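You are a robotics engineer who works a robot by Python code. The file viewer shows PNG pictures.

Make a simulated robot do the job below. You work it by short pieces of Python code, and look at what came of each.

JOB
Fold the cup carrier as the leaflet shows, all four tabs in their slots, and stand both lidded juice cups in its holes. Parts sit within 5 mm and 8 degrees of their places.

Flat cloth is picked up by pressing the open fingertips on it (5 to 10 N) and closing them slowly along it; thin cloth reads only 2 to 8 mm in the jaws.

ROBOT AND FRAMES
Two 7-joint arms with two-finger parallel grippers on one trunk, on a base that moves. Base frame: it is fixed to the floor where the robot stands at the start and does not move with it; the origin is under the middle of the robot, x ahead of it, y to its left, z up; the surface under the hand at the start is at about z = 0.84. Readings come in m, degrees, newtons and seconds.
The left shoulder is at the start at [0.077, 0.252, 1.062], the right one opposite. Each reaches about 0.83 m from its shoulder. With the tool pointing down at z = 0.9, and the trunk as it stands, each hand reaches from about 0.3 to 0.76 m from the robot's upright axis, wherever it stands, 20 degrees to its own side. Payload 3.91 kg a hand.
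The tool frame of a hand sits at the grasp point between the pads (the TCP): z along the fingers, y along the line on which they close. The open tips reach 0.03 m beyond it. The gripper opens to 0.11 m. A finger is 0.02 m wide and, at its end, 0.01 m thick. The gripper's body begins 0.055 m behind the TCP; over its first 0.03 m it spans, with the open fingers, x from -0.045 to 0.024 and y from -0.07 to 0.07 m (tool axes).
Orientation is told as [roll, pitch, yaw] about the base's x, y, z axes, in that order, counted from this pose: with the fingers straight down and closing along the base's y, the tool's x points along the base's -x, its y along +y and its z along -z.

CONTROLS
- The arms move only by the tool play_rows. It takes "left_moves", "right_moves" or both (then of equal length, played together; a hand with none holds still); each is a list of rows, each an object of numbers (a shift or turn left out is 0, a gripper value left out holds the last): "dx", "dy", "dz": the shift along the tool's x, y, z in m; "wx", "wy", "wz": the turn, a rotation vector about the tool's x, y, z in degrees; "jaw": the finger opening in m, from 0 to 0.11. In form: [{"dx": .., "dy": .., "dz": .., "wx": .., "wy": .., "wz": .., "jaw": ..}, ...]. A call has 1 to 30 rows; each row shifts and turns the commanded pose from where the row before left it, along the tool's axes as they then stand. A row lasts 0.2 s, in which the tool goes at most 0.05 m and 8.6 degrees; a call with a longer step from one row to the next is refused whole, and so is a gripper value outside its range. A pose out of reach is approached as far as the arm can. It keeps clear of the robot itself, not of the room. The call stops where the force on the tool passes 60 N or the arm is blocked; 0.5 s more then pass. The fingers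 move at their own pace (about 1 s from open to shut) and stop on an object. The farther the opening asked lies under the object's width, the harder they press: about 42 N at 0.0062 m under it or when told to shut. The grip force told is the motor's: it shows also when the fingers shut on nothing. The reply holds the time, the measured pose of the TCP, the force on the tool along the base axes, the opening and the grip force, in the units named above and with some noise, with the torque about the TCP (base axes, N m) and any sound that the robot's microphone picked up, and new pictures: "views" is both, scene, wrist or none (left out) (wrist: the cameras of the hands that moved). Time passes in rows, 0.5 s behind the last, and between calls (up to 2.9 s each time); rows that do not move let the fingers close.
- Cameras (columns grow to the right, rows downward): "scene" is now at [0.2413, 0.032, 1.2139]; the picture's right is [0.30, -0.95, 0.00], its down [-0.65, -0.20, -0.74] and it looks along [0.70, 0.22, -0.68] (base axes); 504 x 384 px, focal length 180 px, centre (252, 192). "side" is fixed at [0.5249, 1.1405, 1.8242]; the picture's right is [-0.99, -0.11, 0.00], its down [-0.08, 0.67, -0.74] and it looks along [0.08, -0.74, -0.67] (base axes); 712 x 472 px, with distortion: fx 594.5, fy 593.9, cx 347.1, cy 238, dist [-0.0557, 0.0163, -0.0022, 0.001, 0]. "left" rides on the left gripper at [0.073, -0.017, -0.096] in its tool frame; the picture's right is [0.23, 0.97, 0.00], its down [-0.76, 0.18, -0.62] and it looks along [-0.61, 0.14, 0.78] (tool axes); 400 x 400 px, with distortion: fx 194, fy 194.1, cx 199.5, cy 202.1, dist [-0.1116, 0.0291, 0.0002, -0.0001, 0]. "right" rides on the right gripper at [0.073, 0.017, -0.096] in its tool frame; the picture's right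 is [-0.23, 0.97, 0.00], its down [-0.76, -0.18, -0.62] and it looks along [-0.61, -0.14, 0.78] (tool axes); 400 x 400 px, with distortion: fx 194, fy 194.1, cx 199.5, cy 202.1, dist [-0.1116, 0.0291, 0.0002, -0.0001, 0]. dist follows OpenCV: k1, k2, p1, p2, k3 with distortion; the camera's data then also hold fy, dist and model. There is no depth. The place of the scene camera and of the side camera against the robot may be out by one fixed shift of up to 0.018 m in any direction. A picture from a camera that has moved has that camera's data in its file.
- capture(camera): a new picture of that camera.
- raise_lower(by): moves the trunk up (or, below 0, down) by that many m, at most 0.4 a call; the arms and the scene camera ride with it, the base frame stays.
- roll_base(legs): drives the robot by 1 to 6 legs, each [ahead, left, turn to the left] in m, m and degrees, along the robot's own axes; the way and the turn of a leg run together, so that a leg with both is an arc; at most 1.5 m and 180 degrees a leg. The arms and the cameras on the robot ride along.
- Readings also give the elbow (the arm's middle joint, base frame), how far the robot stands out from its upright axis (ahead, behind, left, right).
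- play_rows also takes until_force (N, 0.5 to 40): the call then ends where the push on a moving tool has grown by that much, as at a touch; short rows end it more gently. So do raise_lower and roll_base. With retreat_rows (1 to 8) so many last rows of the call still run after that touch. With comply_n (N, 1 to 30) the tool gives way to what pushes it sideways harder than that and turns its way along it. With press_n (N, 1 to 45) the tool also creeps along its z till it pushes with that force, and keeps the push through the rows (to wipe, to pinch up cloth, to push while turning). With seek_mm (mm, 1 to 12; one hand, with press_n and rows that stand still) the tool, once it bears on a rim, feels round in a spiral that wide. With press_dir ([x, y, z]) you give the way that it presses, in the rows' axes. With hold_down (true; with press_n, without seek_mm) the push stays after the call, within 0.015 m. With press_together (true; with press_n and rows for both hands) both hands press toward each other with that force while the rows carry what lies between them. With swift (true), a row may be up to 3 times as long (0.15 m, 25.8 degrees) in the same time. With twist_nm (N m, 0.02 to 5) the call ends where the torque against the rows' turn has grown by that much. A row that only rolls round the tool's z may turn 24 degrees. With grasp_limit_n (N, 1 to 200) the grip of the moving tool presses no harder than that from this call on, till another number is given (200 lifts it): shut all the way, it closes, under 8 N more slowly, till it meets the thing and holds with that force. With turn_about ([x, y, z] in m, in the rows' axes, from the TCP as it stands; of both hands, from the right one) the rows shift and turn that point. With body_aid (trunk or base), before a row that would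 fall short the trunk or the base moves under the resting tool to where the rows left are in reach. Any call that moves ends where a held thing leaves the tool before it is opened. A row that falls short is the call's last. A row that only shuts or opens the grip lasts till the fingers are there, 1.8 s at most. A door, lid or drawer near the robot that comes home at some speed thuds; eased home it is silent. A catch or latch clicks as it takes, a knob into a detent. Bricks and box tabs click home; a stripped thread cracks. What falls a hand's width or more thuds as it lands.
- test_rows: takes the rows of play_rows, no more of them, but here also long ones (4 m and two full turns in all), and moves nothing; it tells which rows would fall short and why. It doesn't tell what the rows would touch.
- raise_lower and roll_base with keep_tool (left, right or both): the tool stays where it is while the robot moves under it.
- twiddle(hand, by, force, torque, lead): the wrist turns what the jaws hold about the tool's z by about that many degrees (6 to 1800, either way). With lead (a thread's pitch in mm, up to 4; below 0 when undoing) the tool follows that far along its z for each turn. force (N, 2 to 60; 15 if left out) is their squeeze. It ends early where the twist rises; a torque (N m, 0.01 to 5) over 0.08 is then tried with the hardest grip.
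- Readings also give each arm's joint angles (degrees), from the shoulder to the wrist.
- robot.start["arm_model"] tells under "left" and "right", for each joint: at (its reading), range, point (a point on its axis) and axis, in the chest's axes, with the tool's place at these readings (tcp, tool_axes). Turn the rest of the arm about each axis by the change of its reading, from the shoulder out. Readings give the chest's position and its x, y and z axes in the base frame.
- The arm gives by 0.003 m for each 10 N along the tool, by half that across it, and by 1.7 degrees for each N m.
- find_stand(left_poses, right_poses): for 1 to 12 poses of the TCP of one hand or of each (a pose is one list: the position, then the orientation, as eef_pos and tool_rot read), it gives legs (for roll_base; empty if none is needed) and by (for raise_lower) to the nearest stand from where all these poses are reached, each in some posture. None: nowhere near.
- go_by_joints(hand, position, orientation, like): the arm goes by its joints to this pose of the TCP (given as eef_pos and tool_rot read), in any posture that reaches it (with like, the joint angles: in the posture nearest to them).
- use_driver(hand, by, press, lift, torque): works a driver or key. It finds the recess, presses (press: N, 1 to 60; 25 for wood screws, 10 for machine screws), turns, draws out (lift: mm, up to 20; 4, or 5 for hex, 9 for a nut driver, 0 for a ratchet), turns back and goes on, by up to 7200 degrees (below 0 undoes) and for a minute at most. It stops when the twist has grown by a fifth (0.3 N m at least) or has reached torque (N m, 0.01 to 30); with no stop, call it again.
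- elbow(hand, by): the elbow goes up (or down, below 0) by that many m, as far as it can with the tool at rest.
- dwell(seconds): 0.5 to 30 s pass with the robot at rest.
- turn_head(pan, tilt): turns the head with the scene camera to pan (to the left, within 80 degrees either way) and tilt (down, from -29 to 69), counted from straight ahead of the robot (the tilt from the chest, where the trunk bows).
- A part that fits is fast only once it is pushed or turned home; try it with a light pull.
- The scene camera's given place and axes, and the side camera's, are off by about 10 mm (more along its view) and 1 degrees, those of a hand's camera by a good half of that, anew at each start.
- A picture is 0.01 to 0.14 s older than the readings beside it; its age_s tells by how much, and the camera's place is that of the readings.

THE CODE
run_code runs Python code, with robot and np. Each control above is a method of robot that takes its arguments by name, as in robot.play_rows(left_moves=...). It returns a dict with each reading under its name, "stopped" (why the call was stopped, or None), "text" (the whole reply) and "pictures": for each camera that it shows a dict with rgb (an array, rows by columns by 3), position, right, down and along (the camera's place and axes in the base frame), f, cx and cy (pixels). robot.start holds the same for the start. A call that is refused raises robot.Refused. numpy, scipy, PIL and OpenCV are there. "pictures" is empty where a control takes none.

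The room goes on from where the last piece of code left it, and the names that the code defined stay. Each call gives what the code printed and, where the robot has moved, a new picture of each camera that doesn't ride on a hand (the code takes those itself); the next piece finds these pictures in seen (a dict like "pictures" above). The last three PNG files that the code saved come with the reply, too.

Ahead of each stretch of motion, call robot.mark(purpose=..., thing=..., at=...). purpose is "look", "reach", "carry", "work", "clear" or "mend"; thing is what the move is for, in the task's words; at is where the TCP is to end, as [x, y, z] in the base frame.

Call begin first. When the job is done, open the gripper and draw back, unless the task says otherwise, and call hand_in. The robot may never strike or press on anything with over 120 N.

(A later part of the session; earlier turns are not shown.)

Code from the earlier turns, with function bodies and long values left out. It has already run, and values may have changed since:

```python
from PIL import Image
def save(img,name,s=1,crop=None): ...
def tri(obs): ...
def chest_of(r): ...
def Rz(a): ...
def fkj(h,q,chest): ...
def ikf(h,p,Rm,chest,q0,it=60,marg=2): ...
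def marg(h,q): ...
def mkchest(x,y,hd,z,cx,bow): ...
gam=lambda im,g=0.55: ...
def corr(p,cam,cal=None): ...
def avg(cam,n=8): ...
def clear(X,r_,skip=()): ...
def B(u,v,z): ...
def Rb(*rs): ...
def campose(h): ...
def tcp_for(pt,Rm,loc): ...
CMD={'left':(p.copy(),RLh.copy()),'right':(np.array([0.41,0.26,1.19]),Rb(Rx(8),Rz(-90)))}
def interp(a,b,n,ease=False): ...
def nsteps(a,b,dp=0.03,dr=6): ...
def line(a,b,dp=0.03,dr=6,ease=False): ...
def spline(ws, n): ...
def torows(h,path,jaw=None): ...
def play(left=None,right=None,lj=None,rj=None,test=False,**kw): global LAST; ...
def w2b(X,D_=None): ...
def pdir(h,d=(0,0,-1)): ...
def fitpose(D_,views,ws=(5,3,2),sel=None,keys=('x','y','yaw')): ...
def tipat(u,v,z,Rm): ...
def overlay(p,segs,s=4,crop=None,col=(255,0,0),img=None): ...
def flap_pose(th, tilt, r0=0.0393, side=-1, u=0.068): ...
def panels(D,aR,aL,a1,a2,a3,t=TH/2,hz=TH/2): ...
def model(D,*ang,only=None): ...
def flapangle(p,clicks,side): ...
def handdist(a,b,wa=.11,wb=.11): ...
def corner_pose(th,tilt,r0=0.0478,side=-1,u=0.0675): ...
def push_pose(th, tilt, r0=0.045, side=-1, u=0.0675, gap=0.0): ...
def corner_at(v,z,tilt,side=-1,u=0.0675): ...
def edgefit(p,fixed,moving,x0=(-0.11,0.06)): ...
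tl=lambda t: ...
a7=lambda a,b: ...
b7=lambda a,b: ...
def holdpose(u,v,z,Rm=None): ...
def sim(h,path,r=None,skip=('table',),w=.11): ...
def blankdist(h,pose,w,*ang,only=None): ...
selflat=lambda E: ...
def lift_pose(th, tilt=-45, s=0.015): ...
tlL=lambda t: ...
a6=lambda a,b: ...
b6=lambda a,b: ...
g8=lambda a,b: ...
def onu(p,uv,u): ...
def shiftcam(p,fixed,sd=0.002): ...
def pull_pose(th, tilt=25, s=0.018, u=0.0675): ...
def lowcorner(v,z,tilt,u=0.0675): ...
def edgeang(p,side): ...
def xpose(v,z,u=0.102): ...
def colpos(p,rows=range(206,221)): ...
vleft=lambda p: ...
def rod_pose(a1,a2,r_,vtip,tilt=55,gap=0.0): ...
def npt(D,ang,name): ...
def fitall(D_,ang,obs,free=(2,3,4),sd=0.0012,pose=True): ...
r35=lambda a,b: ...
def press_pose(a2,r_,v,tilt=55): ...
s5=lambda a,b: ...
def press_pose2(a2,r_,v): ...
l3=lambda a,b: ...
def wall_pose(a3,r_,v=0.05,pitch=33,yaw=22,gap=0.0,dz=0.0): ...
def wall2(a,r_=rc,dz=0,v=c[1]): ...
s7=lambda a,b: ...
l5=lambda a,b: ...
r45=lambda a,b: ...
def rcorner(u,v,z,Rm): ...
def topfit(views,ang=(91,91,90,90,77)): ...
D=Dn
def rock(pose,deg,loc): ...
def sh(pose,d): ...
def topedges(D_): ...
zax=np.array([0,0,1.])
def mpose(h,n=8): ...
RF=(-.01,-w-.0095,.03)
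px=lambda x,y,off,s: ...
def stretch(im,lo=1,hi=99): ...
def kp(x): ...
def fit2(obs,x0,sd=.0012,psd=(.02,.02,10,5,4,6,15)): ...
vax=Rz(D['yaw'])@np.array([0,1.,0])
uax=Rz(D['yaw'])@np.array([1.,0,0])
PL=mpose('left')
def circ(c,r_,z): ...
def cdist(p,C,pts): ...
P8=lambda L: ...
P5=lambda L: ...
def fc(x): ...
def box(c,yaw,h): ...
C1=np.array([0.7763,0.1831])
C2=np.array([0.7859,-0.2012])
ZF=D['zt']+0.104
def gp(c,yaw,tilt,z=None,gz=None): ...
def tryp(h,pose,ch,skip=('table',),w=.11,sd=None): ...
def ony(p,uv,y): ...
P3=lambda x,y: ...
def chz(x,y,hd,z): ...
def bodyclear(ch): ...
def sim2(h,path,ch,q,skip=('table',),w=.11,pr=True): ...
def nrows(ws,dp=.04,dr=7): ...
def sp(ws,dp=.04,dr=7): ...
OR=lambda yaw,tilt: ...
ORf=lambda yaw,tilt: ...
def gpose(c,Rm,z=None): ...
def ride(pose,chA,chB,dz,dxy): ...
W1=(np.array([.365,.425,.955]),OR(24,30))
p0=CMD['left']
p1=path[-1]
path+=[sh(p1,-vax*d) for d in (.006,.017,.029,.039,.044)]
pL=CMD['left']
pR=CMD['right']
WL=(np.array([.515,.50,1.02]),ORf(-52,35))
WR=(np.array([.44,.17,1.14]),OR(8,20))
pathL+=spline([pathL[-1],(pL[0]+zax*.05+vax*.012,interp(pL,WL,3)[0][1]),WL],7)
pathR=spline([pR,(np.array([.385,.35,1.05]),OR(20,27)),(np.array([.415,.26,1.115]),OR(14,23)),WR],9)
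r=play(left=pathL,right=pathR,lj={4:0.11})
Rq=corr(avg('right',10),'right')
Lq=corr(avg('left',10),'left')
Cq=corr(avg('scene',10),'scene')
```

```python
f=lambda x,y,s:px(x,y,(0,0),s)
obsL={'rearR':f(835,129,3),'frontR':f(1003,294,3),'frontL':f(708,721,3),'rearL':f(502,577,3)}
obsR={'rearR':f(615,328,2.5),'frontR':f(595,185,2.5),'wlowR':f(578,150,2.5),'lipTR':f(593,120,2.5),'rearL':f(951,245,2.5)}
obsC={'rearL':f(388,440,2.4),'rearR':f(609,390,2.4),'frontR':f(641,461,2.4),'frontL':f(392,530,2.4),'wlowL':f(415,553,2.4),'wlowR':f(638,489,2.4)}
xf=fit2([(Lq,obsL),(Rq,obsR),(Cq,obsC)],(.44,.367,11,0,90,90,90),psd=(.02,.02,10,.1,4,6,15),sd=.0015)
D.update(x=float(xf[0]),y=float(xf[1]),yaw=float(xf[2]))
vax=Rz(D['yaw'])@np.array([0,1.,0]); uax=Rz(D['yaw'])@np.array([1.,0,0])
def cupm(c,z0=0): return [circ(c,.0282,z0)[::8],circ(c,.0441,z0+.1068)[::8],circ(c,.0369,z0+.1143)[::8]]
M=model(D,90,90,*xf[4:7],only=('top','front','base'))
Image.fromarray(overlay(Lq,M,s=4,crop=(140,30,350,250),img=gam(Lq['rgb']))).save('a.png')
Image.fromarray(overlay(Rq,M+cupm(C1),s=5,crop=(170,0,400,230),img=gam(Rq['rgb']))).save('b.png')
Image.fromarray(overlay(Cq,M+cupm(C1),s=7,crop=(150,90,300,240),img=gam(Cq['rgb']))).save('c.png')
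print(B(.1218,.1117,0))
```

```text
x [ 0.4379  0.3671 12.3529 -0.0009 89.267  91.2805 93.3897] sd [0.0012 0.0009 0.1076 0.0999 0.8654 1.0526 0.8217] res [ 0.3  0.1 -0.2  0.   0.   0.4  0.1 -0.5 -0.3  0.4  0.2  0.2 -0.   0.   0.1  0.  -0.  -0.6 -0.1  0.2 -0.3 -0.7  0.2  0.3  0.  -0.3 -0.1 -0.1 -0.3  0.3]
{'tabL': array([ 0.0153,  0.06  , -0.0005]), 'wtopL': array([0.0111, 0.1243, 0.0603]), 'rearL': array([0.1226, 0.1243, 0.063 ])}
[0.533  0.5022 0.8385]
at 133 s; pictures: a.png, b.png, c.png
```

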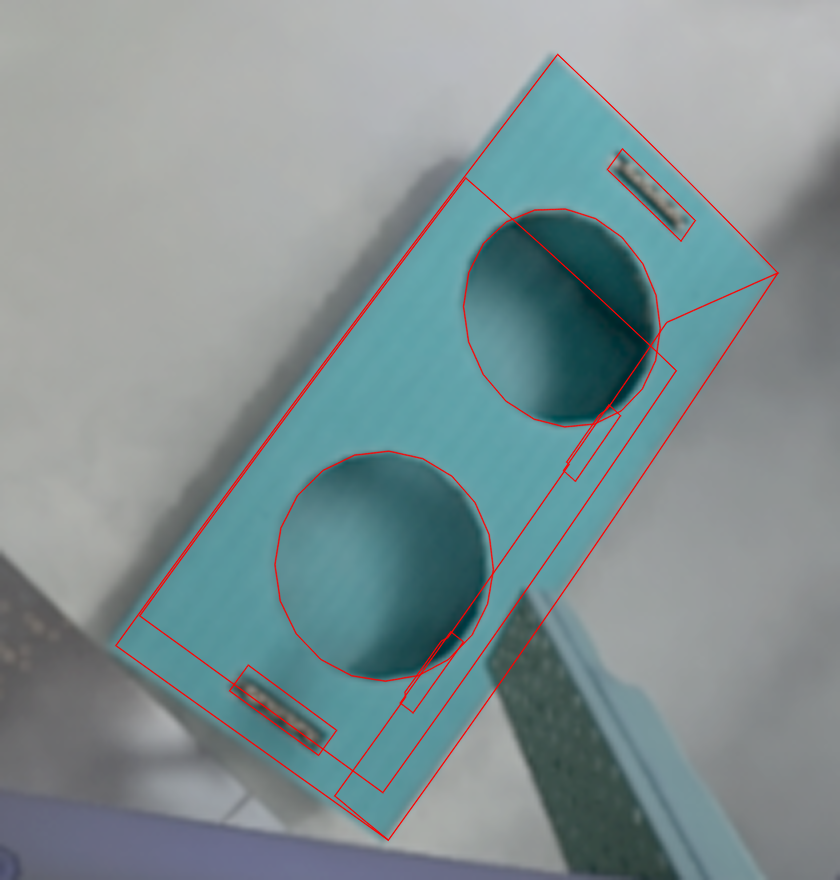

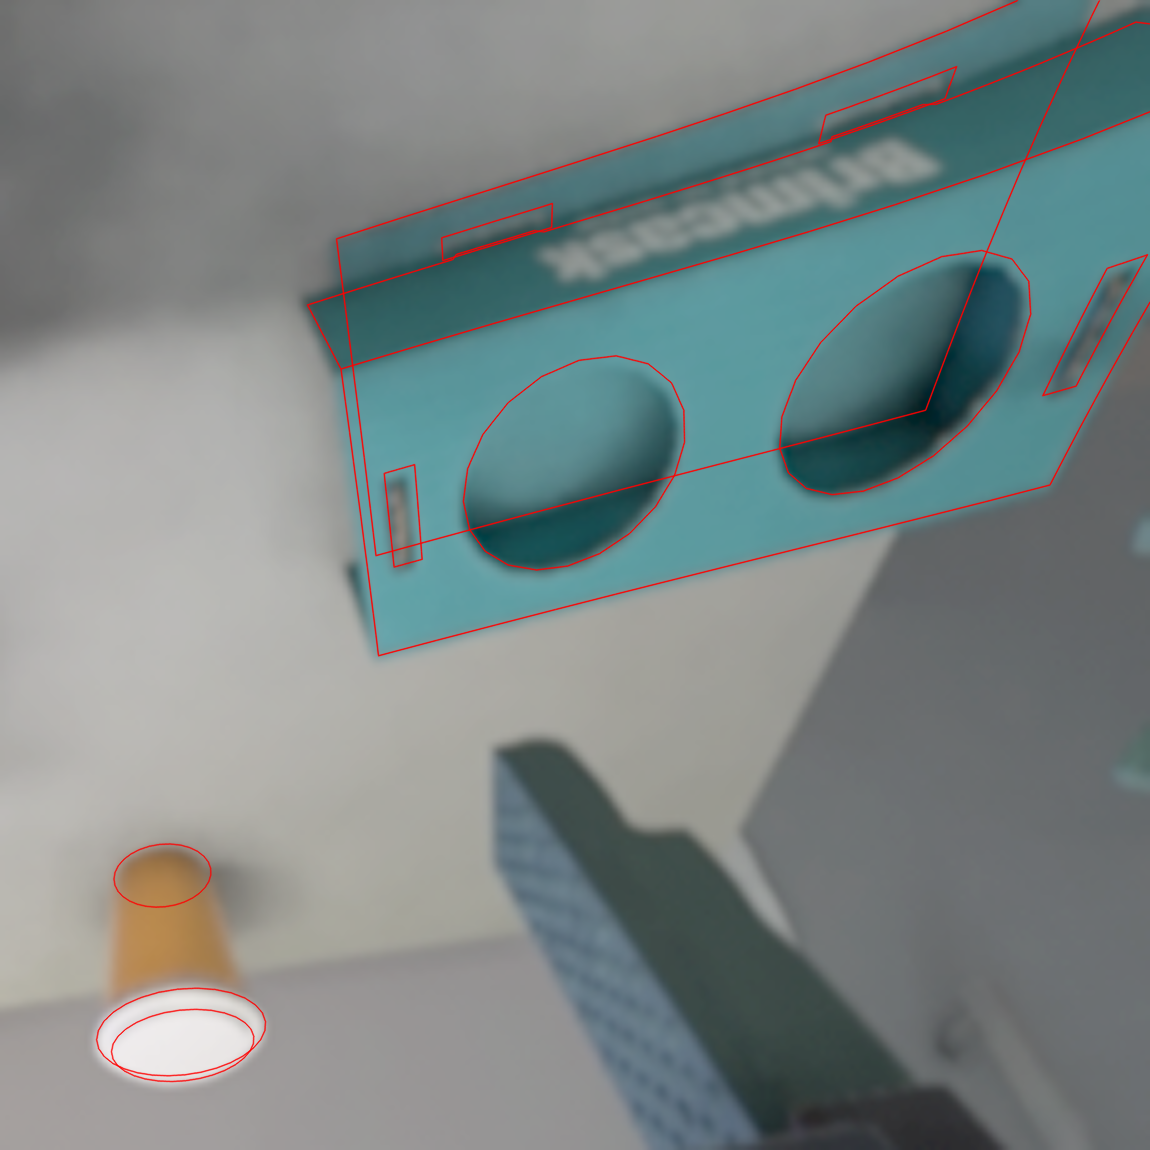

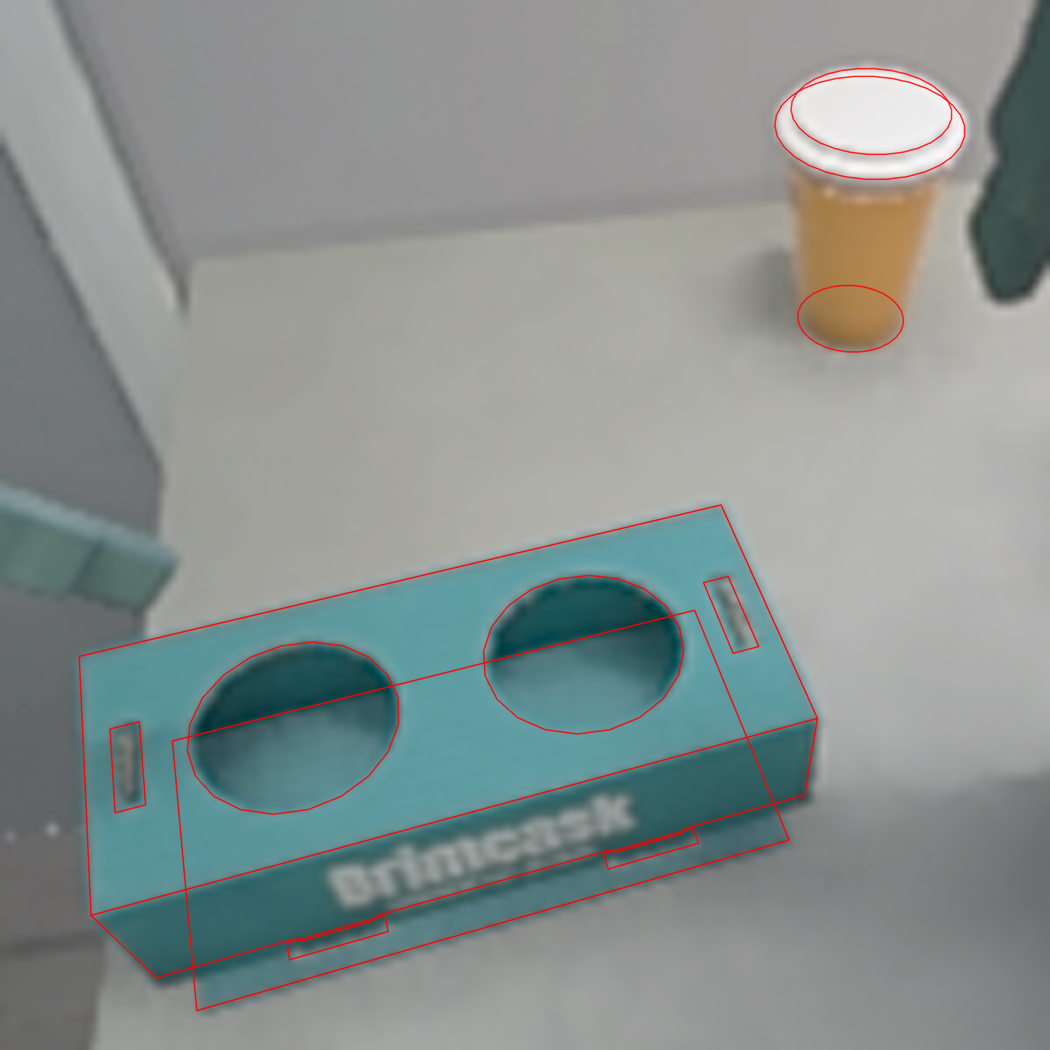

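```python
HR=B(.0677,-.0528,0); HL=B(.0677,.0528,0); print(HR,HL)
robot.mark(purpose='reach',thing='juice cups',at=[float(x) for x in CMD['right'][0]+[0,0,.09]])
r=robot.raise_lower(by=0.09); LAST=r; print(r['text'])
for h in('left','right'): CMD[h]=(CMD[h][0]+zax*.09,CMD[h][1])
ch=chest_of(r); zc=ch[0][2]; bow=np.degrees(np.arcsin(-ch[1][2,0])); print(ch[0],bow)
up=lambda g,d,bk=0:(g[0]+zax*d-g[1][:,2]*bk,g[1])
for (x0,y0) in ((.11,.12),(.115,.14),(.12,.16),(.13,.15)):
    c2=(ch[0]+[x0,y0-.3123,0],ch[1]); dxy=np.array([x0,y0-.3123,0]); print(x0,y0,'body',bodyclear(c2))
    a=sh(CMD['right'],dxy); b=sh(CMD['left'],dxy)
    g=gpose(C2,OR(2,20))
    p1=sp([a,up(g,.11,.06),up(g,.04,.02),g]); q1=sim2('right',p1,c2,r['right_joint angles'],skip=('table','cup2'))
    e=gpose(HR,OR(68,22),ZF+.003)
    p2=sp([g,up(g,.10),(np.array([.75,-.10,1.19]),OR(15,22)),(np.array([.66,.10,1.18]),OR(40,20)),up(e,.11),up(e,.05),e]); q2=sim2('right',p2,c2,q1,skip=('table','cup2','cup1'),w=.088)
    g=gpose(C1,ORf(-40,25))
    p1=sp([b,up(g,.07,.05),up(g,.03,.02),g]); q1=sim2('left',p1,c2,r['left_joint angles'],skip=('table','cup1'))
    e=gpose(HL,ORf(-50,22),ZF+.003)
    p2=sp([g,up(g,.07),up(e,.11),up(e,.05),e]); q2=sim2('left',p2,c2,q1,skip=('table','cup1'),w=.088)
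```

```text
[0.5153 0.33   0.8385] [0.4927 0.4331 0.8385]
time: 135.0
left_eef_pos: [0.5167, 0.4988, 1.105]
left_tool_rot: [0.9, 34.4, 128.3]
left_force: [0.4, 0.0, 0.8]
left_torque: [0.02, 0.03, -0.02]
left_gripper_width: 0.1097
left_grip_force: 0.0
left_joint angles: [83.8, 50.3, -63.2, 106.7, -97.6, 70.9, 1.4]
left_elbow: [0.2479, 0.8055, 1.1843]
right_eef_pos: [0.4421, 0.1696, 1.2251]
right_tool_rot: [0.5, -20.3, 7.9]
right_force: [-0.1, 0.1, -0.3]
right_torque: [0.0, 0.02, -0.03]
right_gripper_width: 0.11
right_grip_force: 0.0
right_joint angles: [112.2, 37.8, -73.4, 112.9, -91.8, 99.5, -113.9]
right_elbow: [0.2887, -0.12, 1.3053]
trunk travel left (down, up): [-0.496, 0.018]
robot x, y, heading: [0.0002, 0.3123, -0.7]
stands out: [0.581, 0.28, 0.568, 0.504]
chest position: [0.0008, 0.3144, 1.247]
chest axes: [[0.9794, -0.0066, -0.202], [0.0067, 1.0, 0.0], [0.202, -0.0013, 0.9794]]
head pan, tilt: [-6.0, 55.0]
stops so far: 1
[0.0008 0.3144 1.247 ] 11.653938009977946
0.11 0.12 body (np.float64(0.0337510250171872), 'box1')
   right min clear -0.001 leaf row 11 / 12 ok True min margin 12 end q [  87.   31.  -82.   51. -107.   64. -160.] elb [ 0.42 -0.28  1.17]
   right min clear -0.001 leaf row 22 / 23 ok True min margin 10 end q [  87.  -10.  -93.   76. -111.   65. -159.] elb [ 0.44 -0.04  1.16]
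   left min clear 0.041 wall row 7 / 8 ok True min margin 33 end q [  84.   10.  -74.   50. -110.   63.   -3.] elb [0.45 0.4  1.15]
   left min clear 0.041 wall row 0 / 14 ok True min margin 16 end q [  67.   78.  -73.  125. -104.   58.   -3.] elb [0.22 0.69 1.19]
0.115 0.14 body (np.float64(0.03756431378878794), 'box1')
   right min clear -0.001 leaf row 11 / 12 ok True min margin 10 end q [  87.   33.  -81.   52. -106.   64. -162.] elb [ 0.42 -0.27  1.17]
   right min clear -0.005 leaf row 22 / 23 ok True min margin 9 end q [  87.   -6.  -93.   82. -112.   66. -157.] elb [ 0.45 -0.05  1.16]
   left min clear 0.041 wall row 7 / 8 ok True min margin 31 end q [  84.    8.  -75.   50. -111.   63.   -0.] elb [0.46 0.41 1.15]
   left min clear 0.041 wall row 0 / 14 ok True min margin 13 end q [  67.   76.  -74.  127. -107.   59.    2.] elb [0.23 0.71 1.19]
0.12 0.16 body (np.float64(0.029809309367278422), 'box1')
   right min clear -0.001 leaf row 12 / 13 ok True min margin 8 end q [  87.   36.  -81.   53. -105.   64. -164.] elb [ 0.42 -0.26  1.17]
   right min clear -0.008 leaf row 22 / 23 ok True min margin 7 end q [  87.   -3.  -93.   87. -113.   66. -156.] elb [ 0.46 -0.05  1.16]
   left min clear 0.041 wall row 7 / 8 ok True min margin 29 end q [  84.    6.  -75.   49. -112.   63.    2.] elb [0.46 0.42 1.15]
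   left min clear 0.041 wall row 0 / 14 ok True min margin 11 end q [  67.   74.  -74.  129. -110.   61.    6.] elb [0.25 0.72 1.18]
0.13 0.15 body (np.float64(0.025627937591688958), 'box1')
   right min clear -0.001 leaf row 11 / 12 ok True min margin 12 end q [  87.   38.  -81.   58. -107.   64. -160.] elb [ 0.42 -0.28  1.17]
   right min clear -0.006 leaf row 22 / 23 ok True min margin 11 end q [  87.   -4.  -94.   87. -114.   66. -154.] elb [ 0.47 -0.05  1.16]
   left min clear 0.041 wall row 7 / 8 ok True min margin 33 end q [  83.   10.  -76.   55. -113.   63.    4.] elb [0.47 0.43 1.14]
   left min clear 0.041 wall row 0 / 14 ok True min margin 10 end q [  67.   77.  -74.  130. -110.   59.    5.] elb [0.25 0.72 1.19]
at 135 s; pictures: scene, side
```

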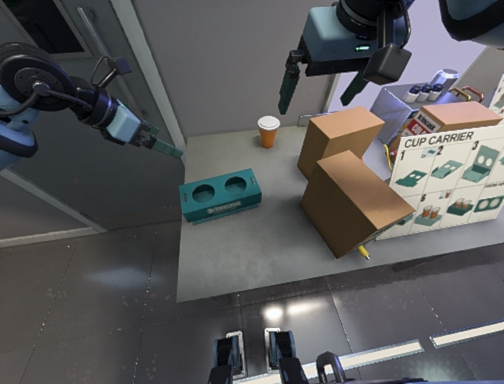

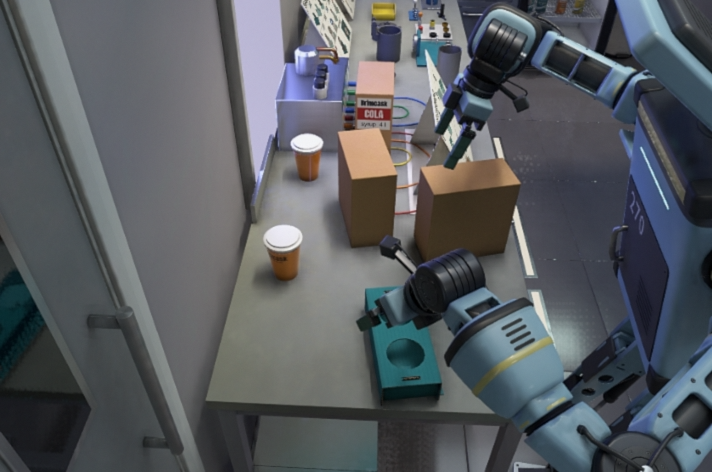

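```python
Sq=corr(avg('side',10),'side'); Cq=corr(avg('scene',10),'scene')
segs=[]
for y in (.312-.09,.312+.09):
    for x in (0,.05,.1,.15):
        segs.append([(x,y,.5),(x,y,1.0)])
    for z in (.6,.7,.8,.9,1.0): segs.append([(-.05,y,z),(.15,y,z)])
Image.fromarray(overlay(Sq,segs[:9],s=4,crop=(500,200,712,472),img=gam(Sq['rgb'],.45))).save('a.png')
save(gam(Cq['rgb'],.45),'b.png',4,(130,250,430,384))
c0=mkchest(0,.3123,-.7,1.1524,.0446,26.1)
P=[np.array([.217,.313,1.247])*t+np.array([.043,.313,.887])*(1-t) for t in np.linspace(0,1,9)]
BL=np.array([c0[1].T@(p-c0[0])+[0,y,0] for p in P for y in np.linspace(-.18,.18,7)]+[c0[1].T@(np.array([.165,.313,1.07])-c0[0])])
def bodyclear(ch):
    X=ch[0]+BL@ch[1].T; return clear(X,np.zeros(len(X)))
X=ch[0]+BL@ch[1].T; print(X[[3,59,63]])
Image.fromarray(overlay(Sq,[[X[0],X[6],X[62],X[56],X[0]]],s=3,crop=(500,0,712,472),img=gam(Sq['rgb'],.45))).save('c.png')
```

```text
[[0.0655 0.3152 0.9896]
 [0.1441 0.3168 1.3816]
 [0.1379 0.3162 1.1972]]
at 135 s; pictures: a.png, b.png, c.png
```

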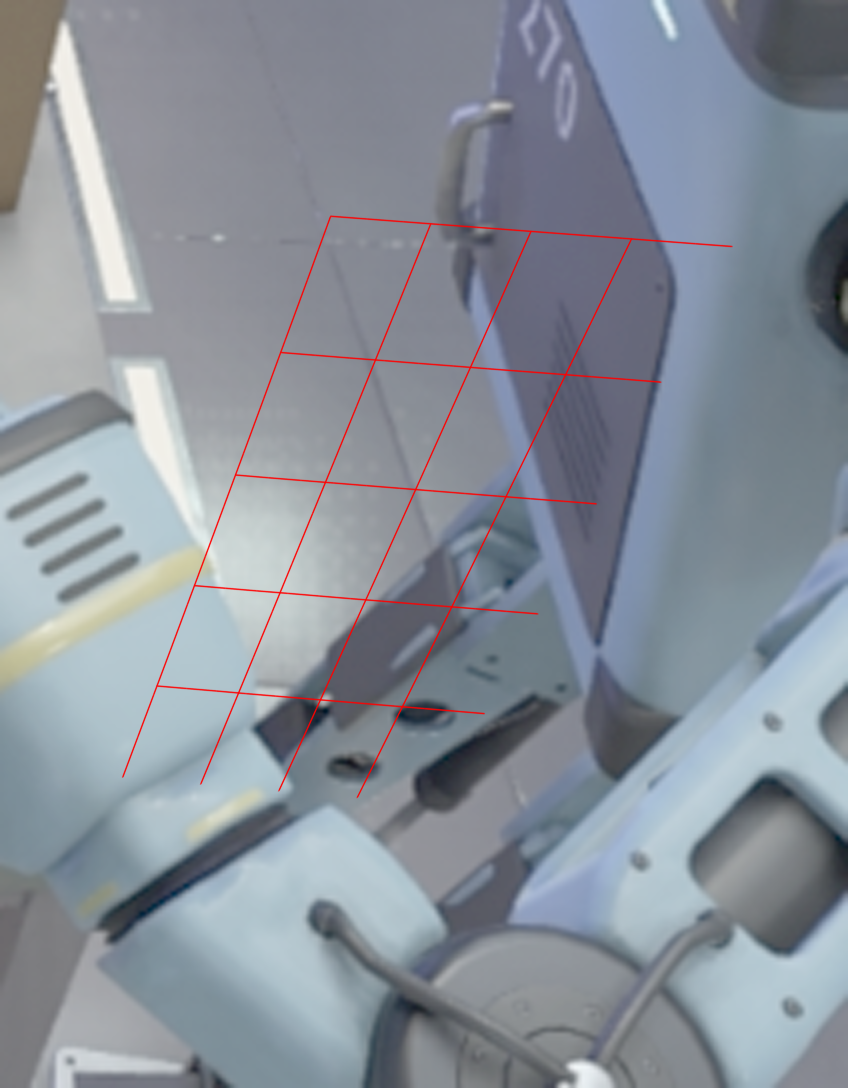

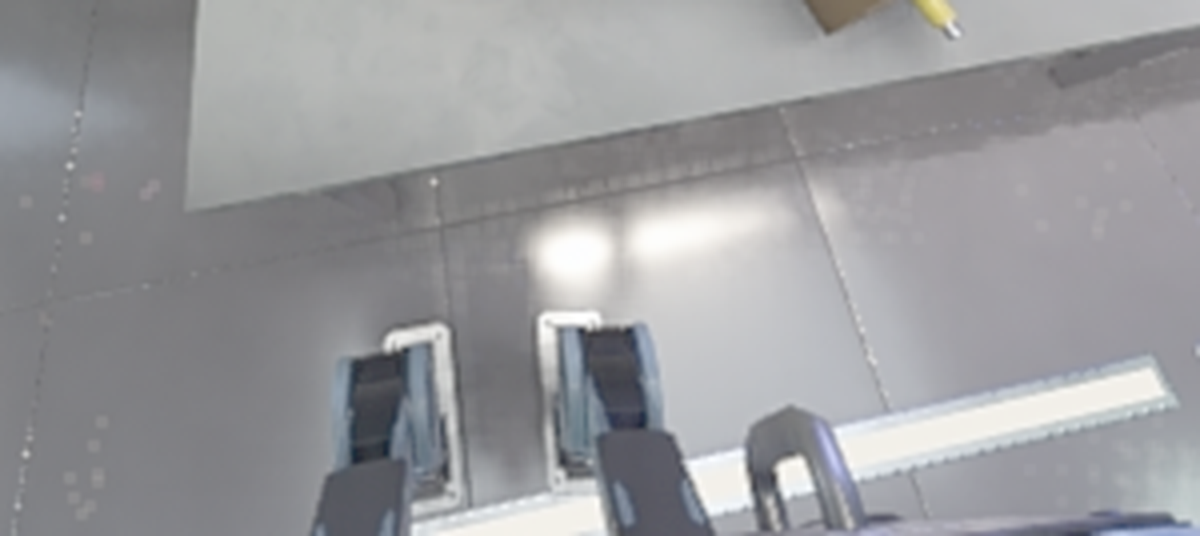

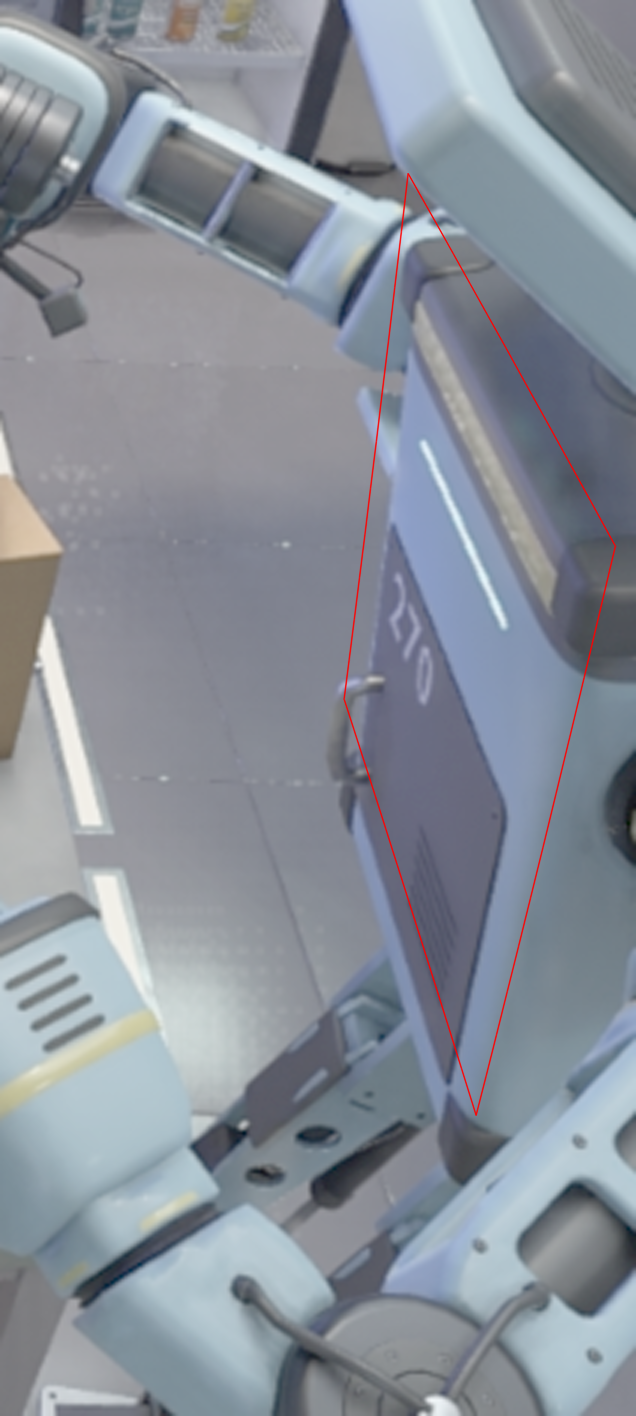

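```python
Xh,e=tri([(Sq,px(338,693,(500,0),3)),(Cq,px(800,418,(130,250),4))]); print(Xh,e)
print(ony(Sq,px(329,772,(500,0),3),Xh[1]))
def swivel(h,q,ch,pose,dz):
    # raise the elbow by dz with the tool at rest
    q=np.array(q,float); z0=fkj(h,q,ch)[2][3][2]
    for i in range(200):
        _,_,pts,J=fkj(h,q,ch); n=np.linalg.svd(J)[2][-1]
        z1=fkj(h,q+n*.5,ch)[2][3][2]; n=n*np.sign((z1-pts[3][2])*dz)
        q,ok,pts=ikf(h,*pose,ch,q+n*1.0)
        if abs(pts[3][2]-z0)>=abs(dz) or marg(h,q)<4: break
    return q
for (x0,y0,hd) in ((.11,.12,0),(.11,.08,0),(.12,.14,0),(.10,.14,10),(.11,.16,10)):
    Rh=Rz(hd); c2=(Rh@(ch[0]-[0,.3123,0])+[x0,y0,0],Rh@ch[1]); print(x0,y0,hd,'body',bodyclear(c2))
    mv=lambda p:(Rh@(p[0]-[0,.3123,0])+[x0,y0,0],Rh@p[1])
    a=mv(CMD['right']); b=mv(CMD['left'])
    for dz in (0.06,0.1):
        q0=swivel('right',r['right_joint angles'],c2,a,dz); print(' swivel',np.round(q0))
        g=gpose(C2,OR(2,22))
        p1=sp([a,up(g,.11,.06),up(g,.04,.02),g]); q1=sim2('right',p1,c2,q0,skip=('table','cup2'))
        e=gpose(HR,OR(68,22),ZF+.003)
        p2=sp([g,up(g,.10),(np.array([.75,-.10,1.19]),OR(15,22)),(np.array([.66,.10,1.18]),OR(40,20)),up(e,.11),up(e,.05),e]); q2=sim2('right',p2,c2,q1,skip=('table','cup2','cup1'),w=.088)
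    g=gpose(C1,ORf(-35,28))
    p1=sp([b,up(g,.07,.05),up(g,.03,.02),g]); q1=sim2('left',p1,c2,r['left_joint angles'],skip=('table','cup1'))
```

```text
[0.1042 0.2132 1.0581] [array([0.4, 0.1]), array([ 0. , -0.8])]
[0.0905 0.2132 0.9884]
0.11 0.12 0 body (np.float64(0.0811611290961137), 'box1')
 swivel [ 127.   39.  -91.  113.  -84.   88. -114.]
   right min clear 0.021 leaf row 11 / 12 ok True min margin 15 end q [  95.   32.  -99.   54.  -96.   56. -157.] elb [ 0.42 -0.29  1.2 ]
   right min clear 0.038 box2 row 0 / 23 ok True min margin 11 end q [  96.  -12. -104.   76. -101.   56. -156.] elb [ 0.45 -0.04  1.21]
 swivel [ 138.   38. -104.  113.  -78.   79. -116.]
   right min clear 0.036 box2 row 11 / 12 ok True min margin 15 end q [ 100.   31. -112.   54.  -87.   50. -157.] elb [ 0.43 -0.28  1.22]
   right min clear 0.038 box2 row 0 / 23 ok True min margin 9 end q [ 103.  -14. -112.   76.  -93.   49. -155.] elb [ 0.45 -0.03  1.24]
   left min clear 0.047 wall row 7 / 8 ok True min margin 36 end q [  82.   13.  -74.   55. -115.   60.    6.] elb [0.45 0.42 1.14]
0.11 0.08 0 body (np.float64(0.08442522793822037), 'box1')
 swivel [ 127.   39.  -91.  113.  -84.   88. -114.]
   right min clear 0.023 leaf row 11 / 12 ok True min margin 21 end q [  95.   29. -100.   56.  -98.   56. -151.] elb [ 0.43 -0.31  1.2 ]
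   right min clear 0.038 box2 row 0 / 23 ok True min margin 4 end q [  95.  -19. -104.   66.  -98.   56. -160.] elb [ 0.43 -0.04  1.2 ]
 swivel [ 138.   38. -104.  113.  -78.   79. -116.]
   right min clear 0.036 box2 row 11 / 12 ok True min margin 21 end q [ 101.   28. -112.   56.  -89.   51. -151.] elb [ 0.43 -0.3   1.23]
   right min clear 0.038 box2 row 0 / 23 ok True min margin 2 end q [ 101.  -21. -111.   66.  -90.   50. -159.] elb [ 0.43 -0.03  1.23]
   left min clear 0.047 wall row 6 / 7 ok True min margin 41 end q [  82.   18.  -73.   59. -113.   61.    4.] elb [0.44 0.41 1.14]
0.12 0.14 0 body (np.float64(0.0753167407246193), 'box1')
 swivel [ 127.   39.  -91.  113.  -84.   88. -114.]
   right min clear 0.023 leaf row 11 / 12 ok True min margin 15 end q [  95.   36. -100.   57.  -96.   55. -157.] elb [ 0.42 -0.28  1.2 ]
   right min clear 0.038 box2 row 0 / 23 ok True min margin 12 end q [  97.   -8. -105.   83. -103.   56. -152.] elb [ 0.46 -0.04  1.21]
 swivel [ 138.   38. -104.  113.  -78.   79. -116.]
   right min clear 0.036 box2 row 11 / 12 ok True min margin 15 end q [ 101.   35. -112.   57.  -87.   50. -157.] elb [ 0.43 -0.28  1.23]
   right min clear 0.038 box2 row 0 / 23 ok True min margin 11 end q [ 104.  -10. -112.   83.  -96.   48. -151.] elb [ 0.46 -0.03  1.25]
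   left min clear 0.047 wall row 7 / 8 ok True min margin 35 end q [  82.   12.  -75.   57. -116.   61.   10.] elb [0.46 0.43 1.14]
0.1 0.14 10 body (np.float64(0.07498736040195729), 'box1')
 swivel [ 127.   39.  -91.  113.  -84.   88. -114.]
   right min clear 0.032 leaf row 13 / 14 ok True min margin 20 end q [  96.   51. -102.   66.  -97.   54. -152.] elb [ 0.43 -0.3   1.21]
   right min clear 0.038 box2 row 0 / 23 ok True min margin 15 end q [  98.    3. -105.   89. -106.   56. -147.] elb [ 0.49 -0.04  1.21]
 swivel [ 138.   38. -104.  113.  -78.   79. -116.]
   right min clear 0.036 box2 row 13 / 14 ok True min margin 20 end q [ 104.   49. -116.   66.  -89.   48. -152.] elb [ 0.44 -0.29  1.24]
   right min clear 0.038 box2 row 0 / 23 ok True min margin 15 end q [ 106.    1. -114.   89.  -99.   48. -144.] elb [ 0.49 -0.02  1.25]
   left min clear 0.054 wall row 8 / 10 ok False min margin 11 end q [  87.  -12.  -80.   24. -103.   55.  -10.] elb [0.39 0.3  1.18]
0.11 0.16 10 body (np.float64(0.06222892278683545), 'box1')
 swivel [ 127.   39.  -91.  113.  -84.   88. -114.]
   right min clear 0.033 leaf row 13 / 14 ok True min margin 18 end q [  96.   54. -103.   68.  -97.   53. -154.] elb [ 0.43 -0.3   1.22]
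   right min clear 0.038 box2 row 0 / 23 ok True min margin 14 end q [  98.    7. -105.   95. -108.   56. -144.] elb [ 0.5  -0.04  1.22]
 swivel [ 138.   38. -104.  113.  -78.   79. -116.]
   right min clear 0.036 box2 row 13 / 14 ok True min margin 18 end q [ 104.   52. -117.   68.  -89.   48. -153.] elb [ 0.43 -0.29  1.24]
   right min clear 0.038 box2 row 0 / 23 ok True min margin 14 end q [ 107.    4. -115.   95. -102.   47. -141.] elb [ 0.5  -0.02  1.26]
   left min clear 0.047 wall row 10 / 11 ok False min margin 2 end q [  89.  -21.  -72.    5. -104.   53.  -20.] elb [0.4  0.33 1.17]
at 135 s; pictures: none, as the robot has not moved
```

```python
robot.mark(purpose='reach',thing='juice cups',at=[0.565,0.02,1.225])
r=robot.roll_base(legs=[[0.111,-0.185,4.0]]); LAST=r; print(r['text'])
for h in('left','right'): CMD[h]=mpose(h)
print(CMD)
Rq=corr(avg('right',10),'right'); Lq=corr(avg('left',10),'left'); Sq=corr(avg('side',10),'side'); Cq=corr(avg('scene',10),'scene')
M=model(D,90,90,*xf[4:7],only=('top','front','base'))+cupm(C1)+cupm(C2)
Image.fromarray(overlay(Lq,M,s=3,img=gam(Lq['rgb']))).save('a.png')
Image.fromarray(overlay(Rq,M,s=3,img=gam(Rq['rgb']))).save('b.png')
Image.fromarray(overlay(Cq,M,s=2.5,img=gam(Cq['rgb']))).save('c.png')
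```

```text
time: 137.6
left_eef_pos: [0.6144, 0.3514, 1.108]
left_tool_rot: [0.8, 34.4, 132.6]
left_force: [-0.2, -1.0, 0.2]
left_torque: [0.0, -0.03, 0.01]
left_gripper_width: 0.1097
left_grip_force: 0.2
left_joint angles: [84.0, 50.2, -63.2, 106.7, -97.4, 71.1, 1.4]
left_elbow: [0.3275, 0.6385, 1.1868]
right_eef_pos: [0.5649, 0.0168, 1.2274]
right_tool_rot: [0.5, -20.5, 12.1]
right_force: [0.2, -0.3, -0.7]
right_torque: [-0.01, -0.01, -0.01]
right_gripper_width: 0.11
right_grip_force: 0.1
right_joint angles: [112.4, 37.8, -73.4, 113.0, -91.7, 99.5, -113.8]
right_elbow: [0.4355, -0.2822, 1.3061]
trunk travel left (down, up): [-0.496, 0.018]
robot x, y, heading: [0.1149, 0.1322, 3.7]
stands out: [0.58, 0.28, 0.567, 0.504]
chest position: [0.1156, 0.1296, 1.2482]
chest axes: [[0.9774, 0.0657, -0.2011], [-0.067, 0.9978, 0.0004], [0.2007, 0.013, 0.9796]]
head pan, tilt: [-6.0, 55.0]
stops so far: 1
{'left': (array([0.6154, 0.3508, 1.1081]), array([[ 0.5567, -0.7422,  0.3732],
       [-0.6078, -0.6701, -0.426 ],
       [ 0.5663,  0.0103, -0.8241]])), 'right': (array([0.5666, 0.0176, 1.2277]), array([[-0.9162, -0.2135,  0.3391],
       [-0.197 ,  0.9769,  0.0828],
       [-0.3489,  0.0091, -0.9371]]))}
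at 138 s; pictures: scene, side, a.png, b.png, c.png
```

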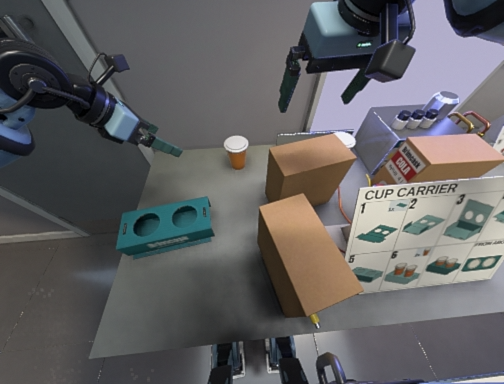

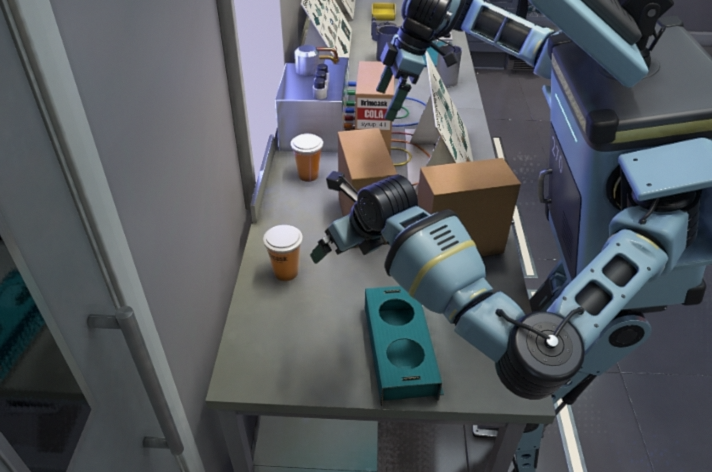

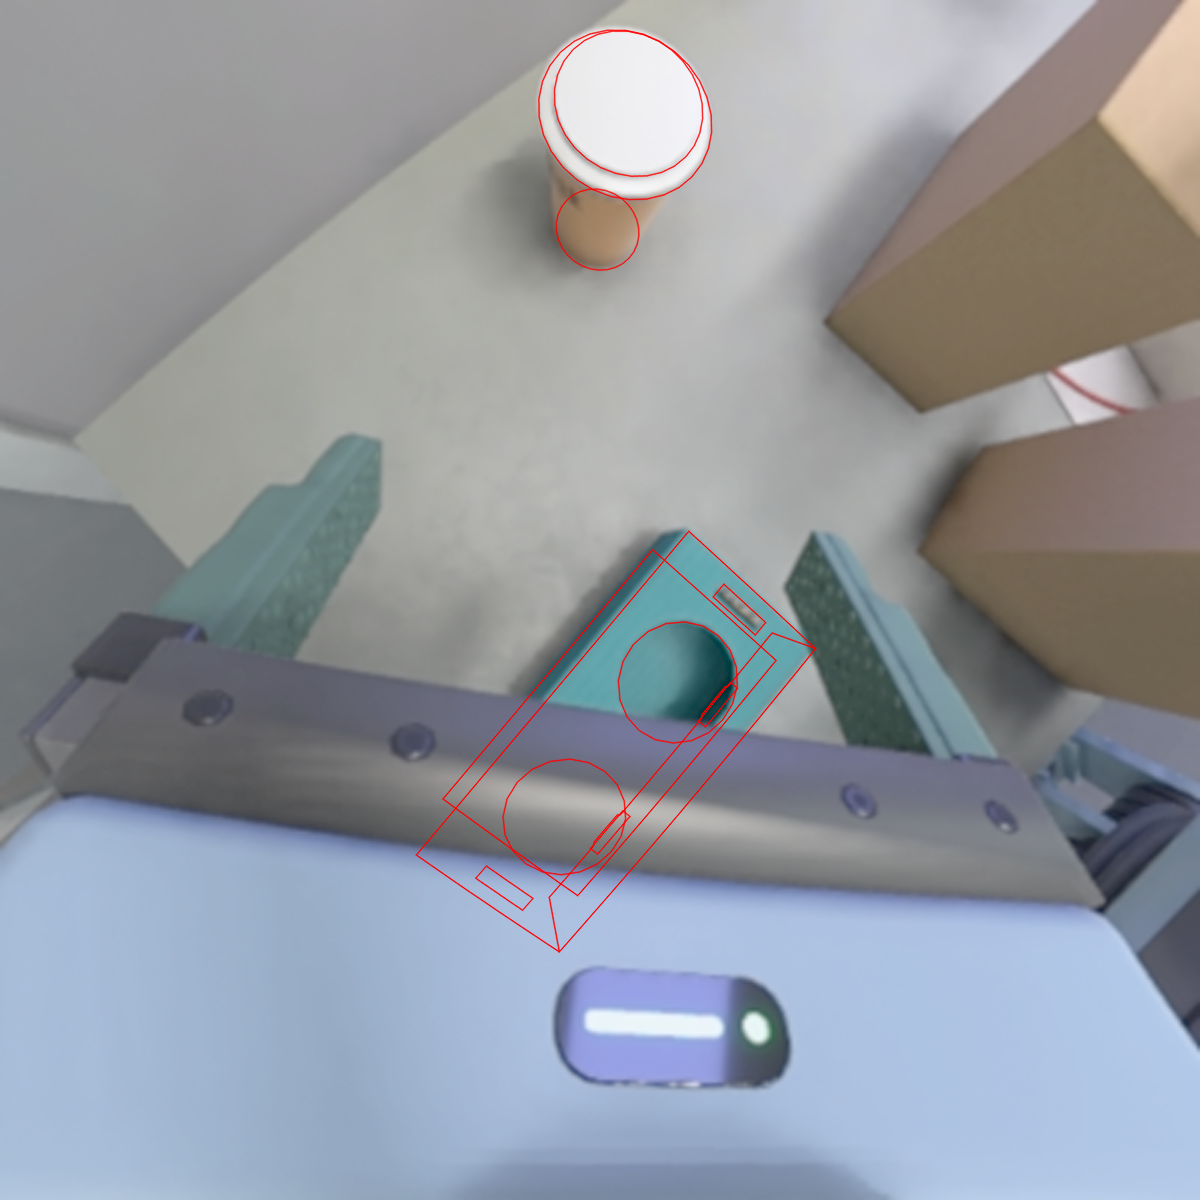

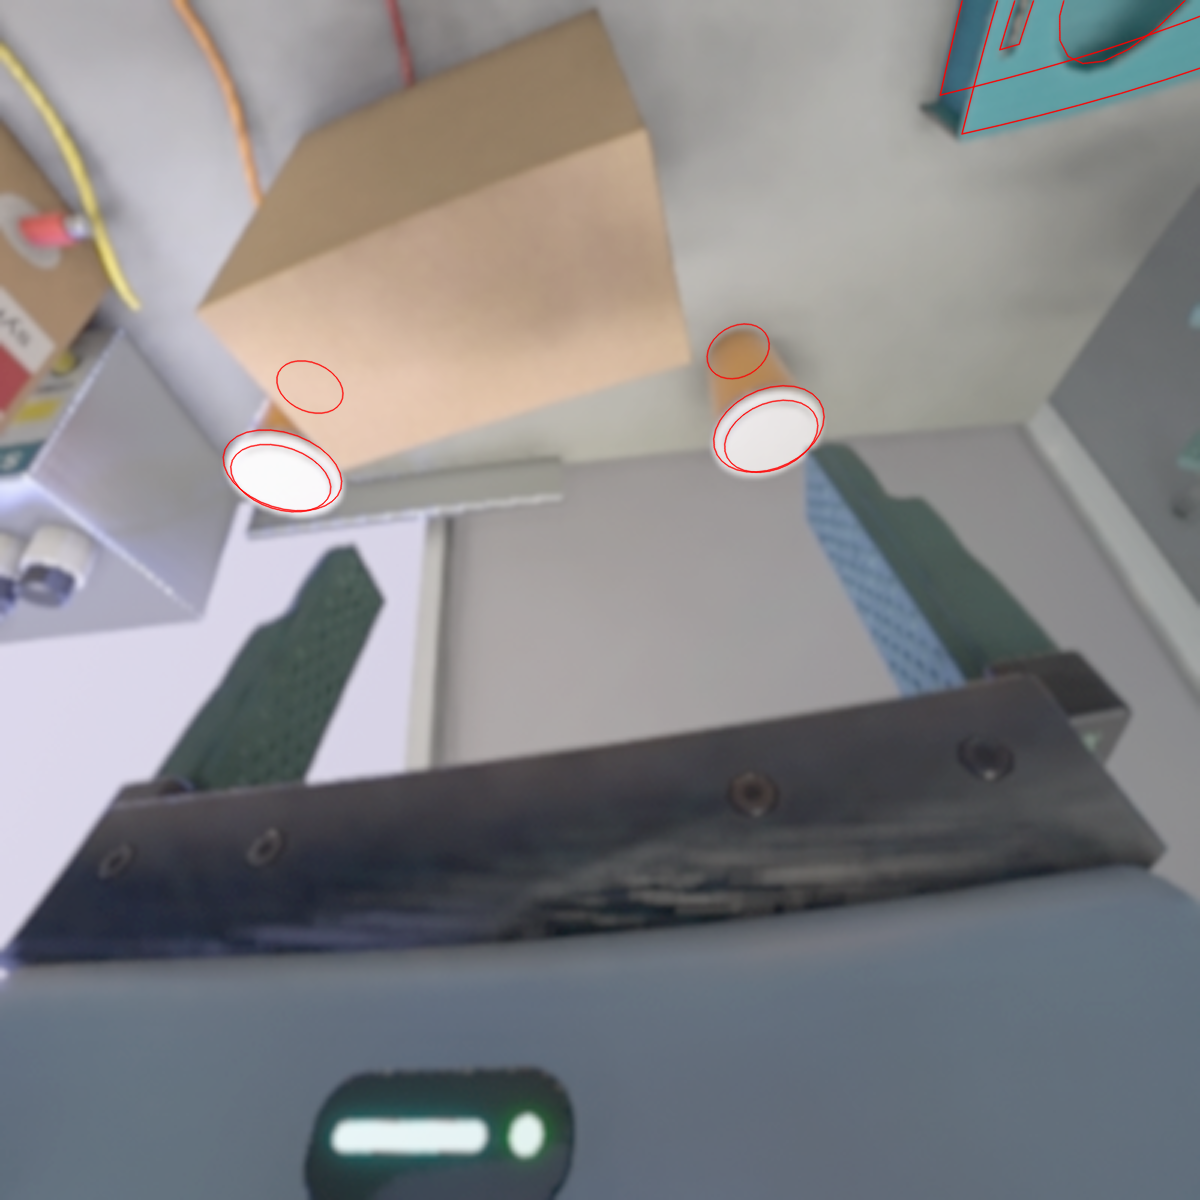

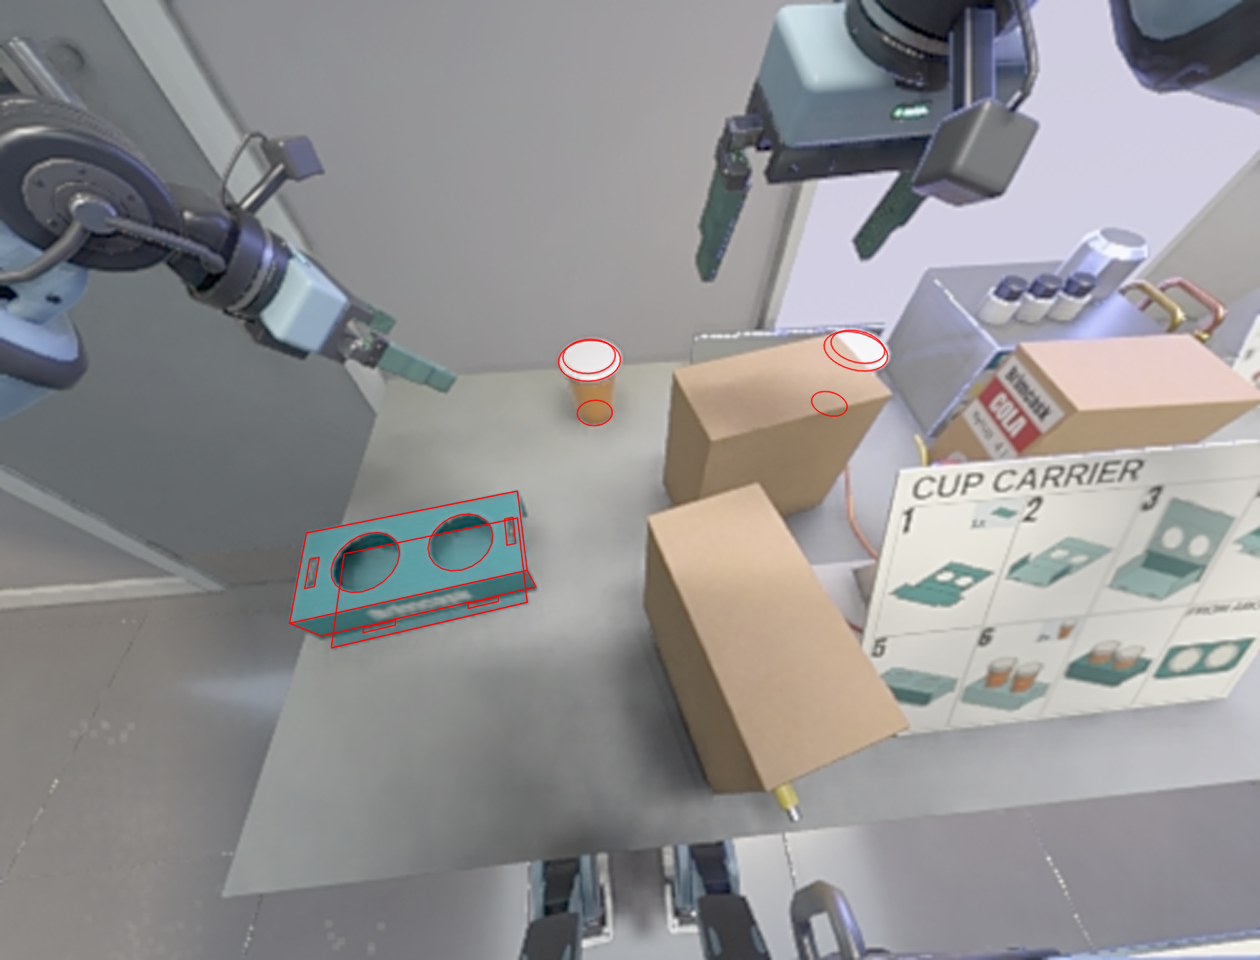

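```python
GZ=0.008
ch=chest_of(LAST)
robot.mark(purpose='reach',thing='juice cup 2',at=[float(x) for x in gpose(C2,OR(4,22))[0]])
r=robot.elbow(hand='right',by=0.09); LAST=r
print(r['stopped'],r['right_elbow'],r['right_joint angles'],r['right_eef_pos'],r['chest position'])
ch=chest_of(r)
for yaw,tilt in ((0,20),(5,20),(10,20),(5,15),(10,25),(15,20)):
    g=gpose(C2,OR(yaw,tilt)); print(yaw,tilt)
    p1=sp([CMD['right'],up(g,.12,.05),up(g,.05,.02),g]); q1=sim2('right',p1,ch,r['right_joint angles'],skip=('table','cup2'))
for yaw,tilt in ((-35,28),(-35,22),(-28,25),(-42,28)):
    g=gpose(C1,ORf(yaw,tilt)); print(yaw,tilt)
    p1=sp([CMD['left'],up(g,.05,.04),up(g,.02,.02),g]); q1=sim2('left',p1,ch,r['left_joint angles'],skip=('table','cup1'))
```

```text
None [0.3985, -0.2916, 1.387] [135.1, 38.8, -100.1, 113.1, -80.4, 81.1, -114.9] [0.5647, 0.0171, 1.2288] [0.1165, 0.1309, 1.247]
0 20
   right min clear 0.033 box2 row 12 / 13 ok True min margin 20 end q [ 100.   40. -110.   61.  -90.   53. -152.] elb [ 0.44 -0.29  1.22]
5 20
   right min clear 0.04 leaf row 12 / 13 ok True min margin 13 end q [ 100.   40. -109.   60.  -88.   52. -159.] elb [ 0.44 -0.29  1.22]
10 20
   right min clear 0.038 leaf row 12 / 13 ok True min margin 6 end q [  99.   40. -108.   60.  -86.   52. -166.] elb [ 0.44 -0.29  1.22]
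5 15
   right min clear 0.043 leaf row 12 / 13 ok True min margin 8 end q [  99.   37. -108.   54.  -84.   58. -164.] elb [ 0.45 -0.28  1.22]
10 25
   right min clear 0.035 leaf row 12 / 13 ok True min margin 11 end q [ 100.   43. -109.   65.  -91.   46. -161.] elb [ 0.43 -0.31  1.22]
15 20
   right min clear 0.029 leaf row 12 / 13 ok False min margin 2 end q [  96.   42. -102.   61.  -90.   54. -170.] elb [ 0.43 -0.3   1.21]
-35 28
   left min clear 0.046 wall row 7 / 8 ok True min margin 27 end q [  84.    4.  -75.   46. -114.   59.    2.] elb [0.44 0.4  1.15]
-35 22
   left min clear 0.033 wall row 7 / 8 ok True min margin 21 end q [  86.   -2.  -75.   36. -110.   64.   -3.] elb [0.44 0.37 1.16]
-28 25
   left min clear 0.04 wall row 7 / 8 ok True min margin 24 end q [  85.    1.  -76.   43. -116.   62.   10.] elb [0.44 0.38 1.15]
-42 28
   left min clear 0.045 wall row 7 / 8 ok True min margin 26 end q [  84.    3.  -74.   43. -109.   59.   -9.] elb [0.44 0.4  1.15]
at 139 s; pictures: scene, side
```

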